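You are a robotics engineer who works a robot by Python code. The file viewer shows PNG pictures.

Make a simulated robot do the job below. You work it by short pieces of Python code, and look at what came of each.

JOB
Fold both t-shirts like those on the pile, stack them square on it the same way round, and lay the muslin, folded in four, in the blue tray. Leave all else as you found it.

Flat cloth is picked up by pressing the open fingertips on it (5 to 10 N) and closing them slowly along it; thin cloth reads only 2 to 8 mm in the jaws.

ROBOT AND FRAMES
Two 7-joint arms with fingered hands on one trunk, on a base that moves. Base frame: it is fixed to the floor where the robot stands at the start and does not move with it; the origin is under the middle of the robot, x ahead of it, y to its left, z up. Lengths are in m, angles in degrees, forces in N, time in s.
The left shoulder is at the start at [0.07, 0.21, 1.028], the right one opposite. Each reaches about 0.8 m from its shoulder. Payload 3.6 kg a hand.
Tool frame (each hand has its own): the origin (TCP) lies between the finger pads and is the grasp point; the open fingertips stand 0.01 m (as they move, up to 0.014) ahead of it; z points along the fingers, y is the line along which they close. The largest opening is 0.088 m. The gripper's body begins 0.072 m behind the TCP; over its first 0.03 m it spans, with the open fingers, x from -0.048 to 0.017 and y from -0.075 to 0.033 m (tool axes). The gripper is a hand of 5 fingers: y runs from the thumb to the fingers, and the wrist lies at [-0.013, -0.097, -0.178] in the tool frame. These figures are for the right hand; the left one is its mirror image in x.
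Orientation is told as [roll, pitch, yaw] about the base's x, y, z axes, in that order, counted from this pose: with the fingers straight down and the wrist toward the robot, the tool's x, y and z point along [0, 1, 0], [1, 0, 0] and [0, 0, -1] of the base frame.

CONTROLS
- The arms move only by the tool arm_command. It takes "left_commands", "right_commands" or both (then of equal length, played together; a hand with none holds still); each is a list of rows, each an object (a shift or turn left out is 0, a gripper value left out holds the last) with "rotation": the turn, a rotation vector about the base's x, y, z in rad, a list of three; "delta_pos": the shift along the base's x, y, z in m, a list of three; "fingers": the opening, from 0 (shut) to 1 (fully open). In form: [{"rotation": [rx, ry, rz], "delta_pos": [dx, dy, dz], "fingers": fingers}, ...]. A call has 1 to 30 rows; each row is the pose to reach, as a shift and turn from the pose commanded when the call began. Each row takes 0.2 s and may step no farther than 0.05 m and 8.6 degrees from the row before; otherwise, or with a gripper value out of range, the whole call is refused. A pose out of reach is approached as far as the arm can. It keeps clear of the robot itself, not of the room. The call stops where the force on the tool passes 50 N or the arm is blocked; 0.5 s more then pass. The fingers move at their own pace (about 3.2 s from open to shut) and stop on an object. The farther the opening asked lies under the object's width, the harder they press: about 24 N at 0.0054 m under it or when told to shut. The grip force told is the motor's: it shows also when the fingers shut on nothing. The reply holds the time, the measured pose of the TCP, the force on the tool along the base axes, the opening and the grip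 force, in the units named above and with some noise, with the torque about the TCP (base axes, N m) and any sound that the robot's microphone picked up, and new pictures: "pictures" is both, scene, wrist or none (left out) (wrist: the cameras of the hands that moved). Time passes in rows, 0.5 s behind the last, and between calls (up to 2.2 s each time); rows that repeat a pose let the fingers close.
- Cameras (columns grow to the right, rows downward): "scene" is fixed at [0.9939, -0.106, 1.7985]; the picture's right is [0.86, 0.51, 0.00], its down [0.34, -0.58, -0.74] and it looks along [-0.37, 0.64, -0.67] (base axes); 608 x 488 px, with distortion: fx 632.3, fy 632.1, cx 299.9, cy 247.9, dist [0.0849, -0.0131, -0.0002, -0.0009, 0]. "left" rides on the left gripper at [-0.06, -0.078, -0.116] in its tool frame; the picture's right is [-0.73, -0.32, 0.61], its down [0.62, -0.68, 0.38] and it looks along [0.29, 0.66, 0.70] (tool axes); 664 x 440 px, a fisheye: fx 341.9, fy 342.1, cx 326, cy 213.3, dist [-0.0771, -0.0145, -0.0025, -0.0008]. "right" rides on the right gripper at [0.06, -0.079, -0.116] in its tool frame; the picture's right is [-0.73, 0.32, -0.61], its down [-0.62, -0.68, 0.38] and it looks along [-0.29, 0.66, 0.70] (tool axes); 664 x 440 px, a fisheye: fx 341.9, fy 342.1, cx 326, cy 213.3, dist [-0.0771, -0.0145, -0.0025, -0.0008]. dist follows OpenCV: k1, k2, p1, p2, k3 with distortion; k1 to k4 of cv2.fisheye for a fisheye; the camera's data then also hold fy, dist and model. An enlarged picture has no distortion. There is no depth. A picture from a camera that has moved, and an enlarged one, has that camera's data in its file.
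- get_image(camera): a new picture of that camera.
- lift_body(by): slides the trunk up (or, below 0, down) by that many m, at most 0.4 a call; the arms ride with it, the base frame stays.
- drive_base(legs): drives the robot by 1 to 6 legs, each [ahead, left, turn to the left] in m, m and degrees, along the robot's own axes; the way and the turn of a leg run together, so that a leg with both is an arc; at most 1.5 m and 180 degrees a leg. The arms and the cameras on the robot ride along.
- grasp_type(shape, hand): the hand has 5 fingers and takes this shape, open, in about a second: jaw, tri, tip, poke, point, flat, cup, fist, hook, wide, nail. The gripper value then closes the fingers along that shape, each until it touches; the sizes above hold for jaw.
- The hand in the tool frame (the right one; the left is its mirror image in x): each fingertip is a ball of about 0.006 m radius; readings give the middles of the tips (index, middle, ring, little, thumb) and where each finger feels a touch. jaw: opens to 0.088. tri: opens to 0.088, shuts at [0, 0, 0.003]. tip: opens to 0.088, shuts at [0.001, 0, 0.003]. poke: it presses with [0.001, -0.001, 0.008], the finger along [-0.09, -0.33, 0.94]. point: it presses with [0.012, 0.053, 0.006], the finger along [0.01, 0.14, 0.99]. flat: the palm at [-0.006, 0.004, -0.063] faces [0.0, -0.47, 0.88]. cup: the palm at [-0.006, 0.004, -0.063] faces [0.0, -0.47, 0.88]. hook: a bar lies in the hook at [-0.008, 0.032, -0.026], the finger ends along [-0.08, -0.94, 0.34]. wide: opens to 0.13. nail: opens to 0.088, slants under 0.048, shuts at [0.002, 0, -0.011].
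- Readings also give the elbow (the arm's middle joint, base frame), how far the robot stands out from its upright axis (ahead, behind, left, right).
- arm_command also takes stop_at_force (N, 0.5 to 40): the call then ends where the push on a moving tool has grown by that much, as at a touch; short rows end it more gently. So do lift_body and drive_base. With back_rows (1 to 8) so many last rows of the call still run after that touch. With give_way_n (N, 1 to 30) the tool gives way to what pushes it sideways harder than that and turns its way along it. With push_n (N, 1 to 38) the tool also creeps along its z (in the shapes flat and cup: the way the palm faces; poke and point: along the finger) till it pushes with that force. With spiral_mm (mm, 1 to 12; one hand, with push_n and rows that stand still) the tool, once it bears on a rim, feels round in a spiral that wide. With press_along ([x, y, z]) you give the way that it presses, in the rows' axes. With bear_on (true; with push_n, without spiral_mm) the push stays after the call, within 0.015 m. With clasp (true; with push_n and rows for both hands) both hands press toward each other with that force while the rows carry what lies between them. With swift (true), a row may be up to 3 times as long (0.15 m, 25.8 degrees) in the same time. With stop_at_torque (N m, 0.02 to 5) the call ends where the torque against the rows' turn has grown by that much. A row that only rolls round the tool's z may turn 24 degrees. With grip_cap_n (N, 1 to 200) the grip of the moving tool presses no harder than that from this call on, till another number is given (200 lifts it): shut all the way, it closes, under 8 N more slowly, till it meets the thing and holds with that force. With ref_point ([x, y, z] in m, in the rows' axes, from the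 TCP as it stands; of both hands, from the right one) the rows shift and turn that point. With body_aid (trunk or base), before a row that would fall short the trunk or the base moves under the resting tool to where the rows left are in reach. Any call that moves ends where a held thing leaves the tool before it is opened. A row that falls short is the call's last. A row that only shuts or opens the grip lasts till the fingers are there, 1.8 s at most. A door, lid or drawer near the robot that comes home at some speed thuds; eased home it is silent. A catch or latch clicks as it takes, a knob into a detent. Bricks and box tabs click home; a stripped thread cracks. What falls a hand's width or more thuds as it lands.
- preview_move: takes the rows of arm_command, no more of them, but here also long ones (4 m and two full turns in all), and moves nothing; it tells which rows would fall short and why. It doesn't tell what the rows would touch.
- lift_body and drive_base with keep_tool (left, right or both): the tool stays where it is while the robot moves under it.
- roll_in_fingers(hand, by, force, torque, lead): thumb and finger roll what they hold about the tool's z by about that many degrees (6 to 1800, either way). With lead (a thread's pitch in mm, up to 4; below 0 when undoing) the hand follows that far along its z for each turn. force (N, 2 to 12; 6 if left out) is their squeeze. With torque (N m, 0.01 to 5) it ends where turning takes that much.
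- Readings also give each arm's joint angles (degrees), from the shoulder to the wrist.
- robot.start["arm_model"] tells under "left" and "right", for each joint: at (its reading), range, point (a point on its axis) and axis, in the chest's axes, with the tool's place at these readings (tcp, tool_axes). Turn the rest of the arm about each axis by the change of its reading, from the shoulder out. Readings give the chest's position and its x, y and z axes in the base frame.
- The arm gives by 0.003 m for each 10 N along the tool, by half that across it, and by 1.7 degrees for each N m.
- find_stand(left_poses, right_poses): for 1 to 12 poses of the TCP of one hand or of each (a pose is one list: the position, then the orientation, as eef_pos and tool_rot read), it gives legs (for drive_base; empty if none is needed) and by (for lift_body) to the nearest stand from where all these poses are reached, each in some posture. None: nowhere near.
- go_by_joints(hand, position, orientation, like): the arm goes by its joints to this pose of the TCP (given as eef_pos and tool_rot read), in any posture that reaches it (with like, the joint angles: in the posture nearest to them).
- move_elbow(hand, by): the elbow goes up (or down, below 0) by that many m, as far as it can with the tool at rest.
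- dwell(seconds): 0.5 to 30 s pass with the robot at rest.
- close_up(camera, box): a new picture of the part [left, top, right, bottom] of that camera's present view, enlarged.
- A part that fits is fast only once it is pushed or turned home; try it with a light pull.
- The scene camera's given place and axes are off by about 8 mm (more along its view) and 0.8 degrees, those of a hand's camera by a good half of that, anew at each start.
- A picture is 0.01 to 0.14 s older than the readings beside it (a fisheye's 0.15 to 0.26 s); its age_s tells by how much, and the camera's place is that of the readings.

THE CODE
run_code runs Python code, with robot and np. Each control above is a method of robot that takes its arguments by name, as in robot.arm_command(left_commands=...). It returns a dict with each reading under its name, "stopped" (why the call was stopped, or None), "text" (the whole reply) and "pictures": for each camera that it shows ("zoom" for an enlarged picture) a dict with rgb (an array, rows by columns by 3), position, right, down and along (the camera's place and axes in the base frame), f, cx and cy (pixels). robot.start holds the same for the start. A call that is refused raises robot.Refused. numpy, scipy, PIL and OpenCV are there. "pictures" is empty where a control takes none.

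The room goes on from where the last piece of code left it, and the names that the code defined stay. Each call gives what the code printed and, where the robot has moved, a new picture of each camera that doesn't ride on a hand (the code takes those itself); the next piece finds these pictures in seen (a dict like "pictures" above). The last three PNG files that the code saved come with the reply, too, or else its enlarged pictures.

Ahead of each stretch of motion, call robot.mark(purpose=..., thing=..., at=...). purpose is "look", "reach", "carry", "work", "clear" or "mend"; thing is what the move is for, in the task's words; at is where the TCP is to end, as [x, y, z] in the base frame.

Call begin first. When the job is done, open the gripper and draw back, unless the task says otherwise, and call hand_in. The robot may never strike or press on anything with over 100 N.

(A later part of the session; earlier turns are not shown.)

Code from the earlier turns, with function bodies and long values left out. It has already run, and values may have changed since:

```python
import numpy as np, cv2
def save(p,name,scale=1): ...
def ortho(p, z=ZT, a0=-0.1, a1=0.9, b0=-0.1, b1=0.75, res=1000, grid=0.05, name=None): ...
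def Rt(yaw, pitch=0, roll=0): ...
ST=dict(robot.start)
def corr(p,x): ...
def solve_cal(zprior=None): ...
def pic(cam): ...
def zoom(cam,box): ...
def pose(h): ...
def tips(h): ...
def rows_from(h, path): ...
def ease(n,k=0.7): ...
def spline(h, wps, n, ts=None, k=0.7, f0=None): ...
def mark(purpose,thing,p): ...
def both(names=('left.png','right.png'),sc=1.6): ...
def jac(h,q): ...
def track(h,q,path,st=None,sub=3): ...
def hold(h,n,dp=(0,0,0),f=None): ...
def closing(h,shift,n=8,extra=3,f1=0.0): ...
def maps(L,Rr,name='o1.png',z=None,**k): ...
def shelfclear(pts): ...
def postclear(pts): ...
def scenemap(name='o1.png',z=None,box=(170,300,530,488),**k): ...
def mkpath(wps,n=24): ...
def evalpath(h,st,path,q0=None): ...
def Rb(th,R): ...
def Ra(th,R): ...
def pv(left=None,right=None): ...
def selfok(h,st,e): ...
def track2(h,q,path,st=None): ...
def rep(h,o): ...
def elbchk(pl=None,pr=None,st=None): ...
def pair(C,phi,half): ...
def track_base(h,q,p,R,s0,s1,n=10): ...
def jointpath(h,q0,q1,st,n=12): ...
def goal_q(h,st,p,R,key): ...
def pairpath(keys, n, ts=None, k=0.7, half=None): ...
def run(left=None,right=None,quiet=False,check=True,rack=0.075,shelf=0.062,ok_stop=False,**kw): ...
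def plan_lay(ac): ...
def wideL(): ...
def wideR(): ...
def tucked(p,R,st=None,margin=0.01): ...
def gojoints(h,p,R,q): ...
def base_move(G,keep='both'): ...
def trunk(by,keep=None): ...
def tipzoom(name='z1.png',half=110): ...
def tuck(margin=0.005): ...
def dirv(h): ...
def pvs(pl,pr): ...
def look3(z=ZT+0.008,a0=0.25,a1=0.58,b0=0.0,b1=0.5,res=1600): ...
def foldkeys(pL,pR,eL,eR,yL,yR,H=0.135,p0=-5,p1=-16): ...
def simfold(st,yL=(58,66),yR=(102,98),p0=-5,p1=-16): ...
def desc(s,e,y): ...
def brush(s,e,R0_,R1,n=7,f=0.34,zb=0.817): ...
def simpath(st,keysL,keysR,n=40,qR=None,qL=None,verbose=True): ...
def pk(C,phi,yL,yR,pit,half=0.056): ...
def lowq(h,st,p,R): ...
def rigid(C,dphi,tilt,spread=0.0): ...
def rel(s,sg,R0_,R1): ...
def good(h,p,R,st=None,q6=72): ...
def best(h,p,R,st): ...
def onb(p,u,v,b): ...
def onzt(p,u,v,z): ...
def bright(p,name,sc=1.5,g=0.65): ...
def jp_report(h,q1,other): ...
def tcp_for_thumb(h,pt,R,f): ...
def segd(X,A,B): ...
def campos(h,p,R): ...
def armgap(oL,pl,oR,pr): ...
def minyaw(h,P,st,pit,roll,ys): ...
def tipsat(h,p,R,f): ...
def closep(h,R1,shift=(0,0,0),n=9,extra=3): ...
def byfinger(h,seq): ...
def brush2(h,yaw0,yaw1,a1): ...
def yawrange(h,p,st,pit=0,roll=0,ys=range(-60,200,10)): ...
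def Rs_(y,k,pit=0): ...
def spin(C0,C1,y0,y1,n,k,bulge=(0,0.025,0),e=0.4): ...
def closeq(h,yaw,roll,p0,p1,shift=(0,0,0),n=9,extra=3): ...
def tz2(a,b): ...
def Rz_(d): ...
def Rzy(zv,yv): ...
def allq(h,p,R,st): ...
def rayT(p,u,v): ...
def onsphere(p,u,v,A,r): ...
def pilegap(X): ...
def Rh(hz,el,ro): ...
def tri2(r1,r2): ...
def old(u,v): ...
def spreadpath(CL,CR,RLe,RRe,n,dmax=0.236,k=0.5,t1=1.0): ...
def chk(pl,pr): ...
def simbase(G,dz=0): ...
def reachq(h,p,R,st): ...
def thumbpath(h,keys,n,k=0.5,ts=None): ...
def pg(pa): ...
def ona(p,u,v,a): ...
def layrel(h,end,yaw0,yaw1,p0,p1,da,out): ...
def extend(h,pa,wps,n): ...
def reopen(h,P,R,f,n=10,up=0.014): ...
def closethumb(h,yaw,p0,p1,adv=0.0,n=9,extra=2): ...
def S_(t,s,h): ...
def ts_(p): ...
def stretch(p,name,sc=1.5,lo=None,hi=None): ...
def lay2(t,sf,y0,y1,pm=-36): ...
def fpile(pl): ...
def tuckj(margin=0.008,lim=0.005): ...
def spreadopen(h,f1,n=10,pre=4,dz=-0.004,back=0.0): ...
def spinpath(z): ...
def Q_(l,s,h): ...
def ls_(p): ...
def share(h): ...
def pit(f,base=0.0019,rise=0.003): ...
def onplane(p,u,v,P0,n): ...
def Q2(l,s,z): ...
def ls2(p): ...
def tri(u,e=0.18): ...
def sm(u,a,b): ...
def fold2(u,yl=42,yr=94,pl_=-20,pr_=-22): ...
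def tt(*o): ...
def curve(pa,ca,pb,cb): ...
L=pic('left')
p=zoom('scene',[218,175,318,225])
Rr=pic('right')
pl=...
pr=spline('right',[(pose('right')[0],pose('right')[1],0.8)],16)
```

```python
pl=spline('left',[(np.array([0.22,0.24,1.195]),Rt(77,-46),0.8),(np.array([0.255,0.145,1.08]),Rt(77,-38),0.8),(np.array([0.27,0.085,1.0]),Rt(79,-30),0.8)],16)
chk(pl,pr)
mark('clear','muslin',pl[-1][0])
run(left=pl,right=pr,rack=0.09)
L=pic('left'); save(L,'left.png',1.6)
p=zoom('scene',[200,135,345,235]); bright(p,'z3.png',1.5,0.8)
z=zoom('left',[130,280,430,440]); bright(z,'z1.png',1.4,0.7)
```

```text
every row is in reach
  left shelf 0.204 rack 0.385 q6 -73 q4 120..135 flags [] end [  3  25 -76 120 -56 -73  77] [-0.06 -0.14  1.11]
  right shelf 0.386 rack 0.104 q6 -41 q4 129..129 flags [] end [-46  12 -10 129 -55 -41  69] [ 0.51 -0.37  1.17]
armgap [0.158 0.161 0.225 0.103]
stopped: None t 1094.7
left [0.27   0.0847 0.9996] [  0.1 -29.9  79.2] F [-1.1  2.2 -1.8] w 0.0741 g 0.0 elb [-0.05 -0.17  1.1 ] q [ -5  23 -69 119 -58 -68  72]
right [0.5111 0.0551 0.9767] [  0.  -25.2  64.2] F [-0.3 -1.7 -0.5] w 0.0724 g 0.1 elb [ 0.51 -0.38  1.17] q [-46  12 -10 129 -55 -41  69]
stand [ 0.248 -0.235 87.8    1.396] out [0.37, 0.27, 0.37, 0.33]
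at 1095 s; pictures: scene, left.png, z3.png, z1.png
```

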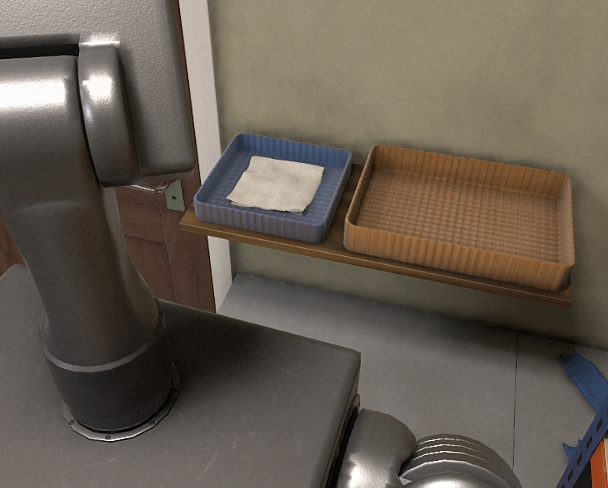

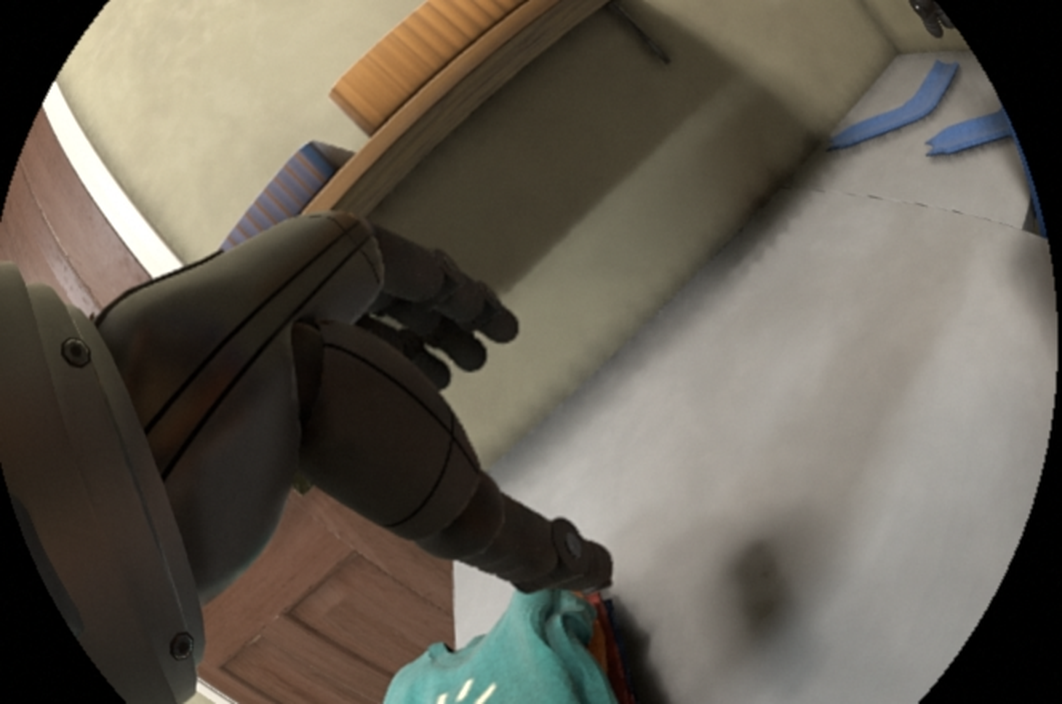

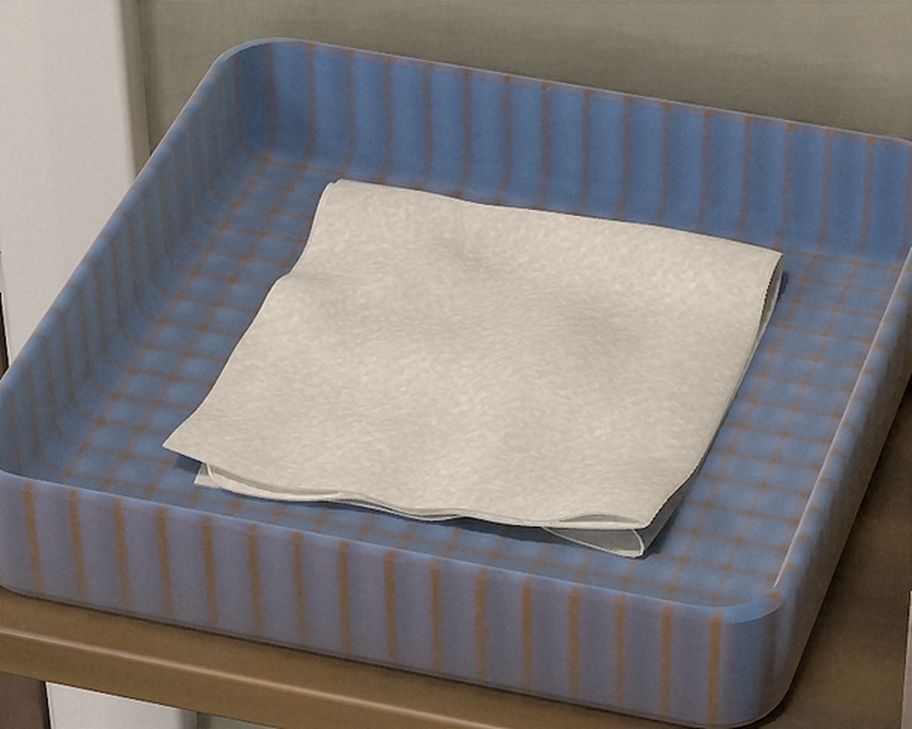

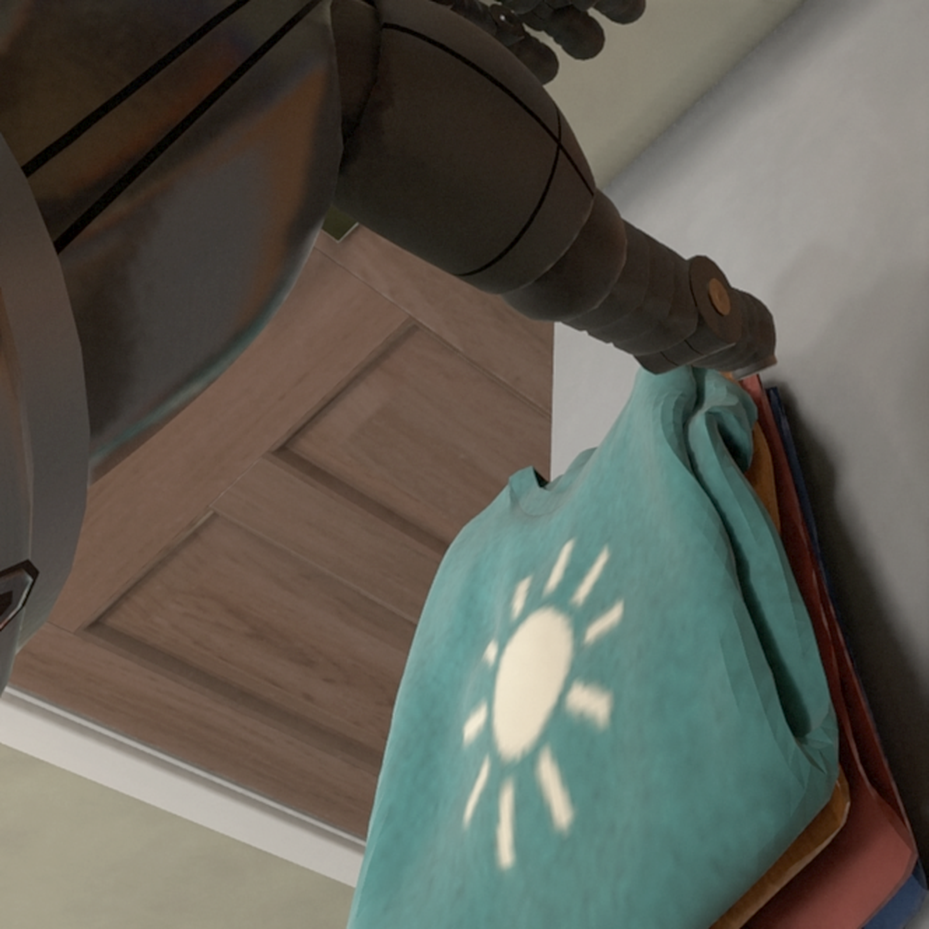

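```python
p=zoom('scene',[220,185,270,220]); bright(p,'z3.png',1.4,0.8)
p2=zoom('scene',[180,110,370,260]); ortho(p2,z=1.17,a0=0.0,a1=0.30,b0=0.32,b1=0.60,res=2500,grid=0.02,name='o.png')
```

```text
at 1095 s; pictures: z3.png, o.png
```

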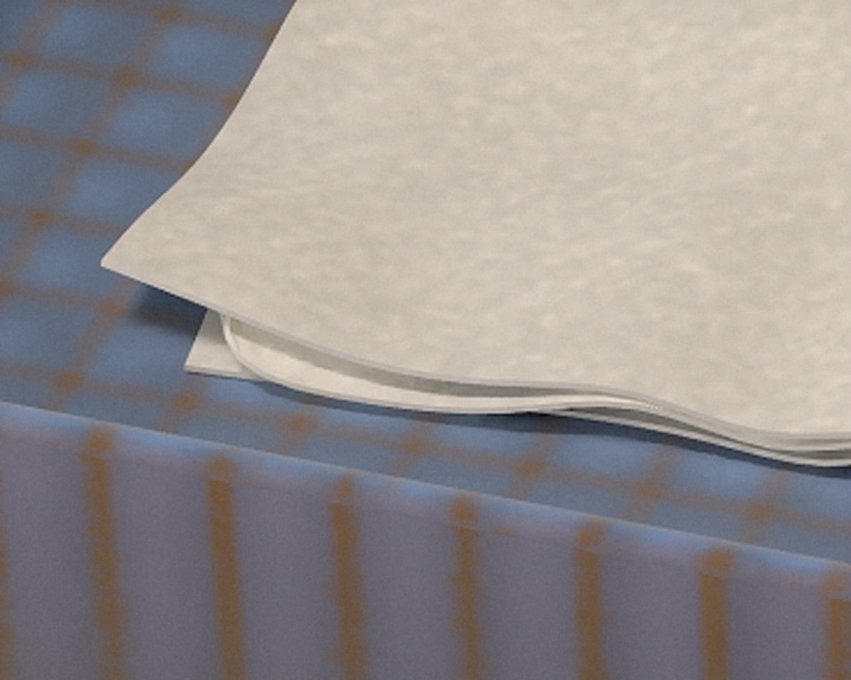

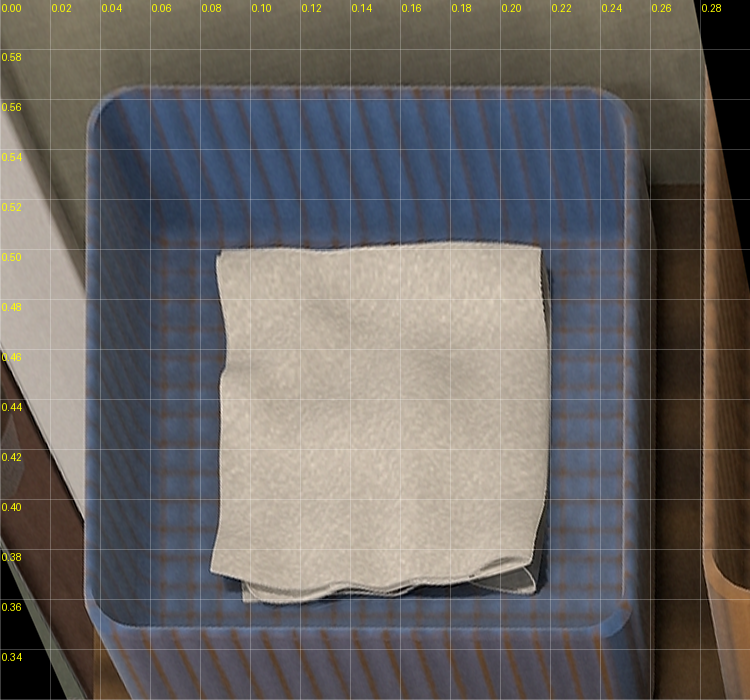

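Request:
hand_in()

```text
Handed in.
```

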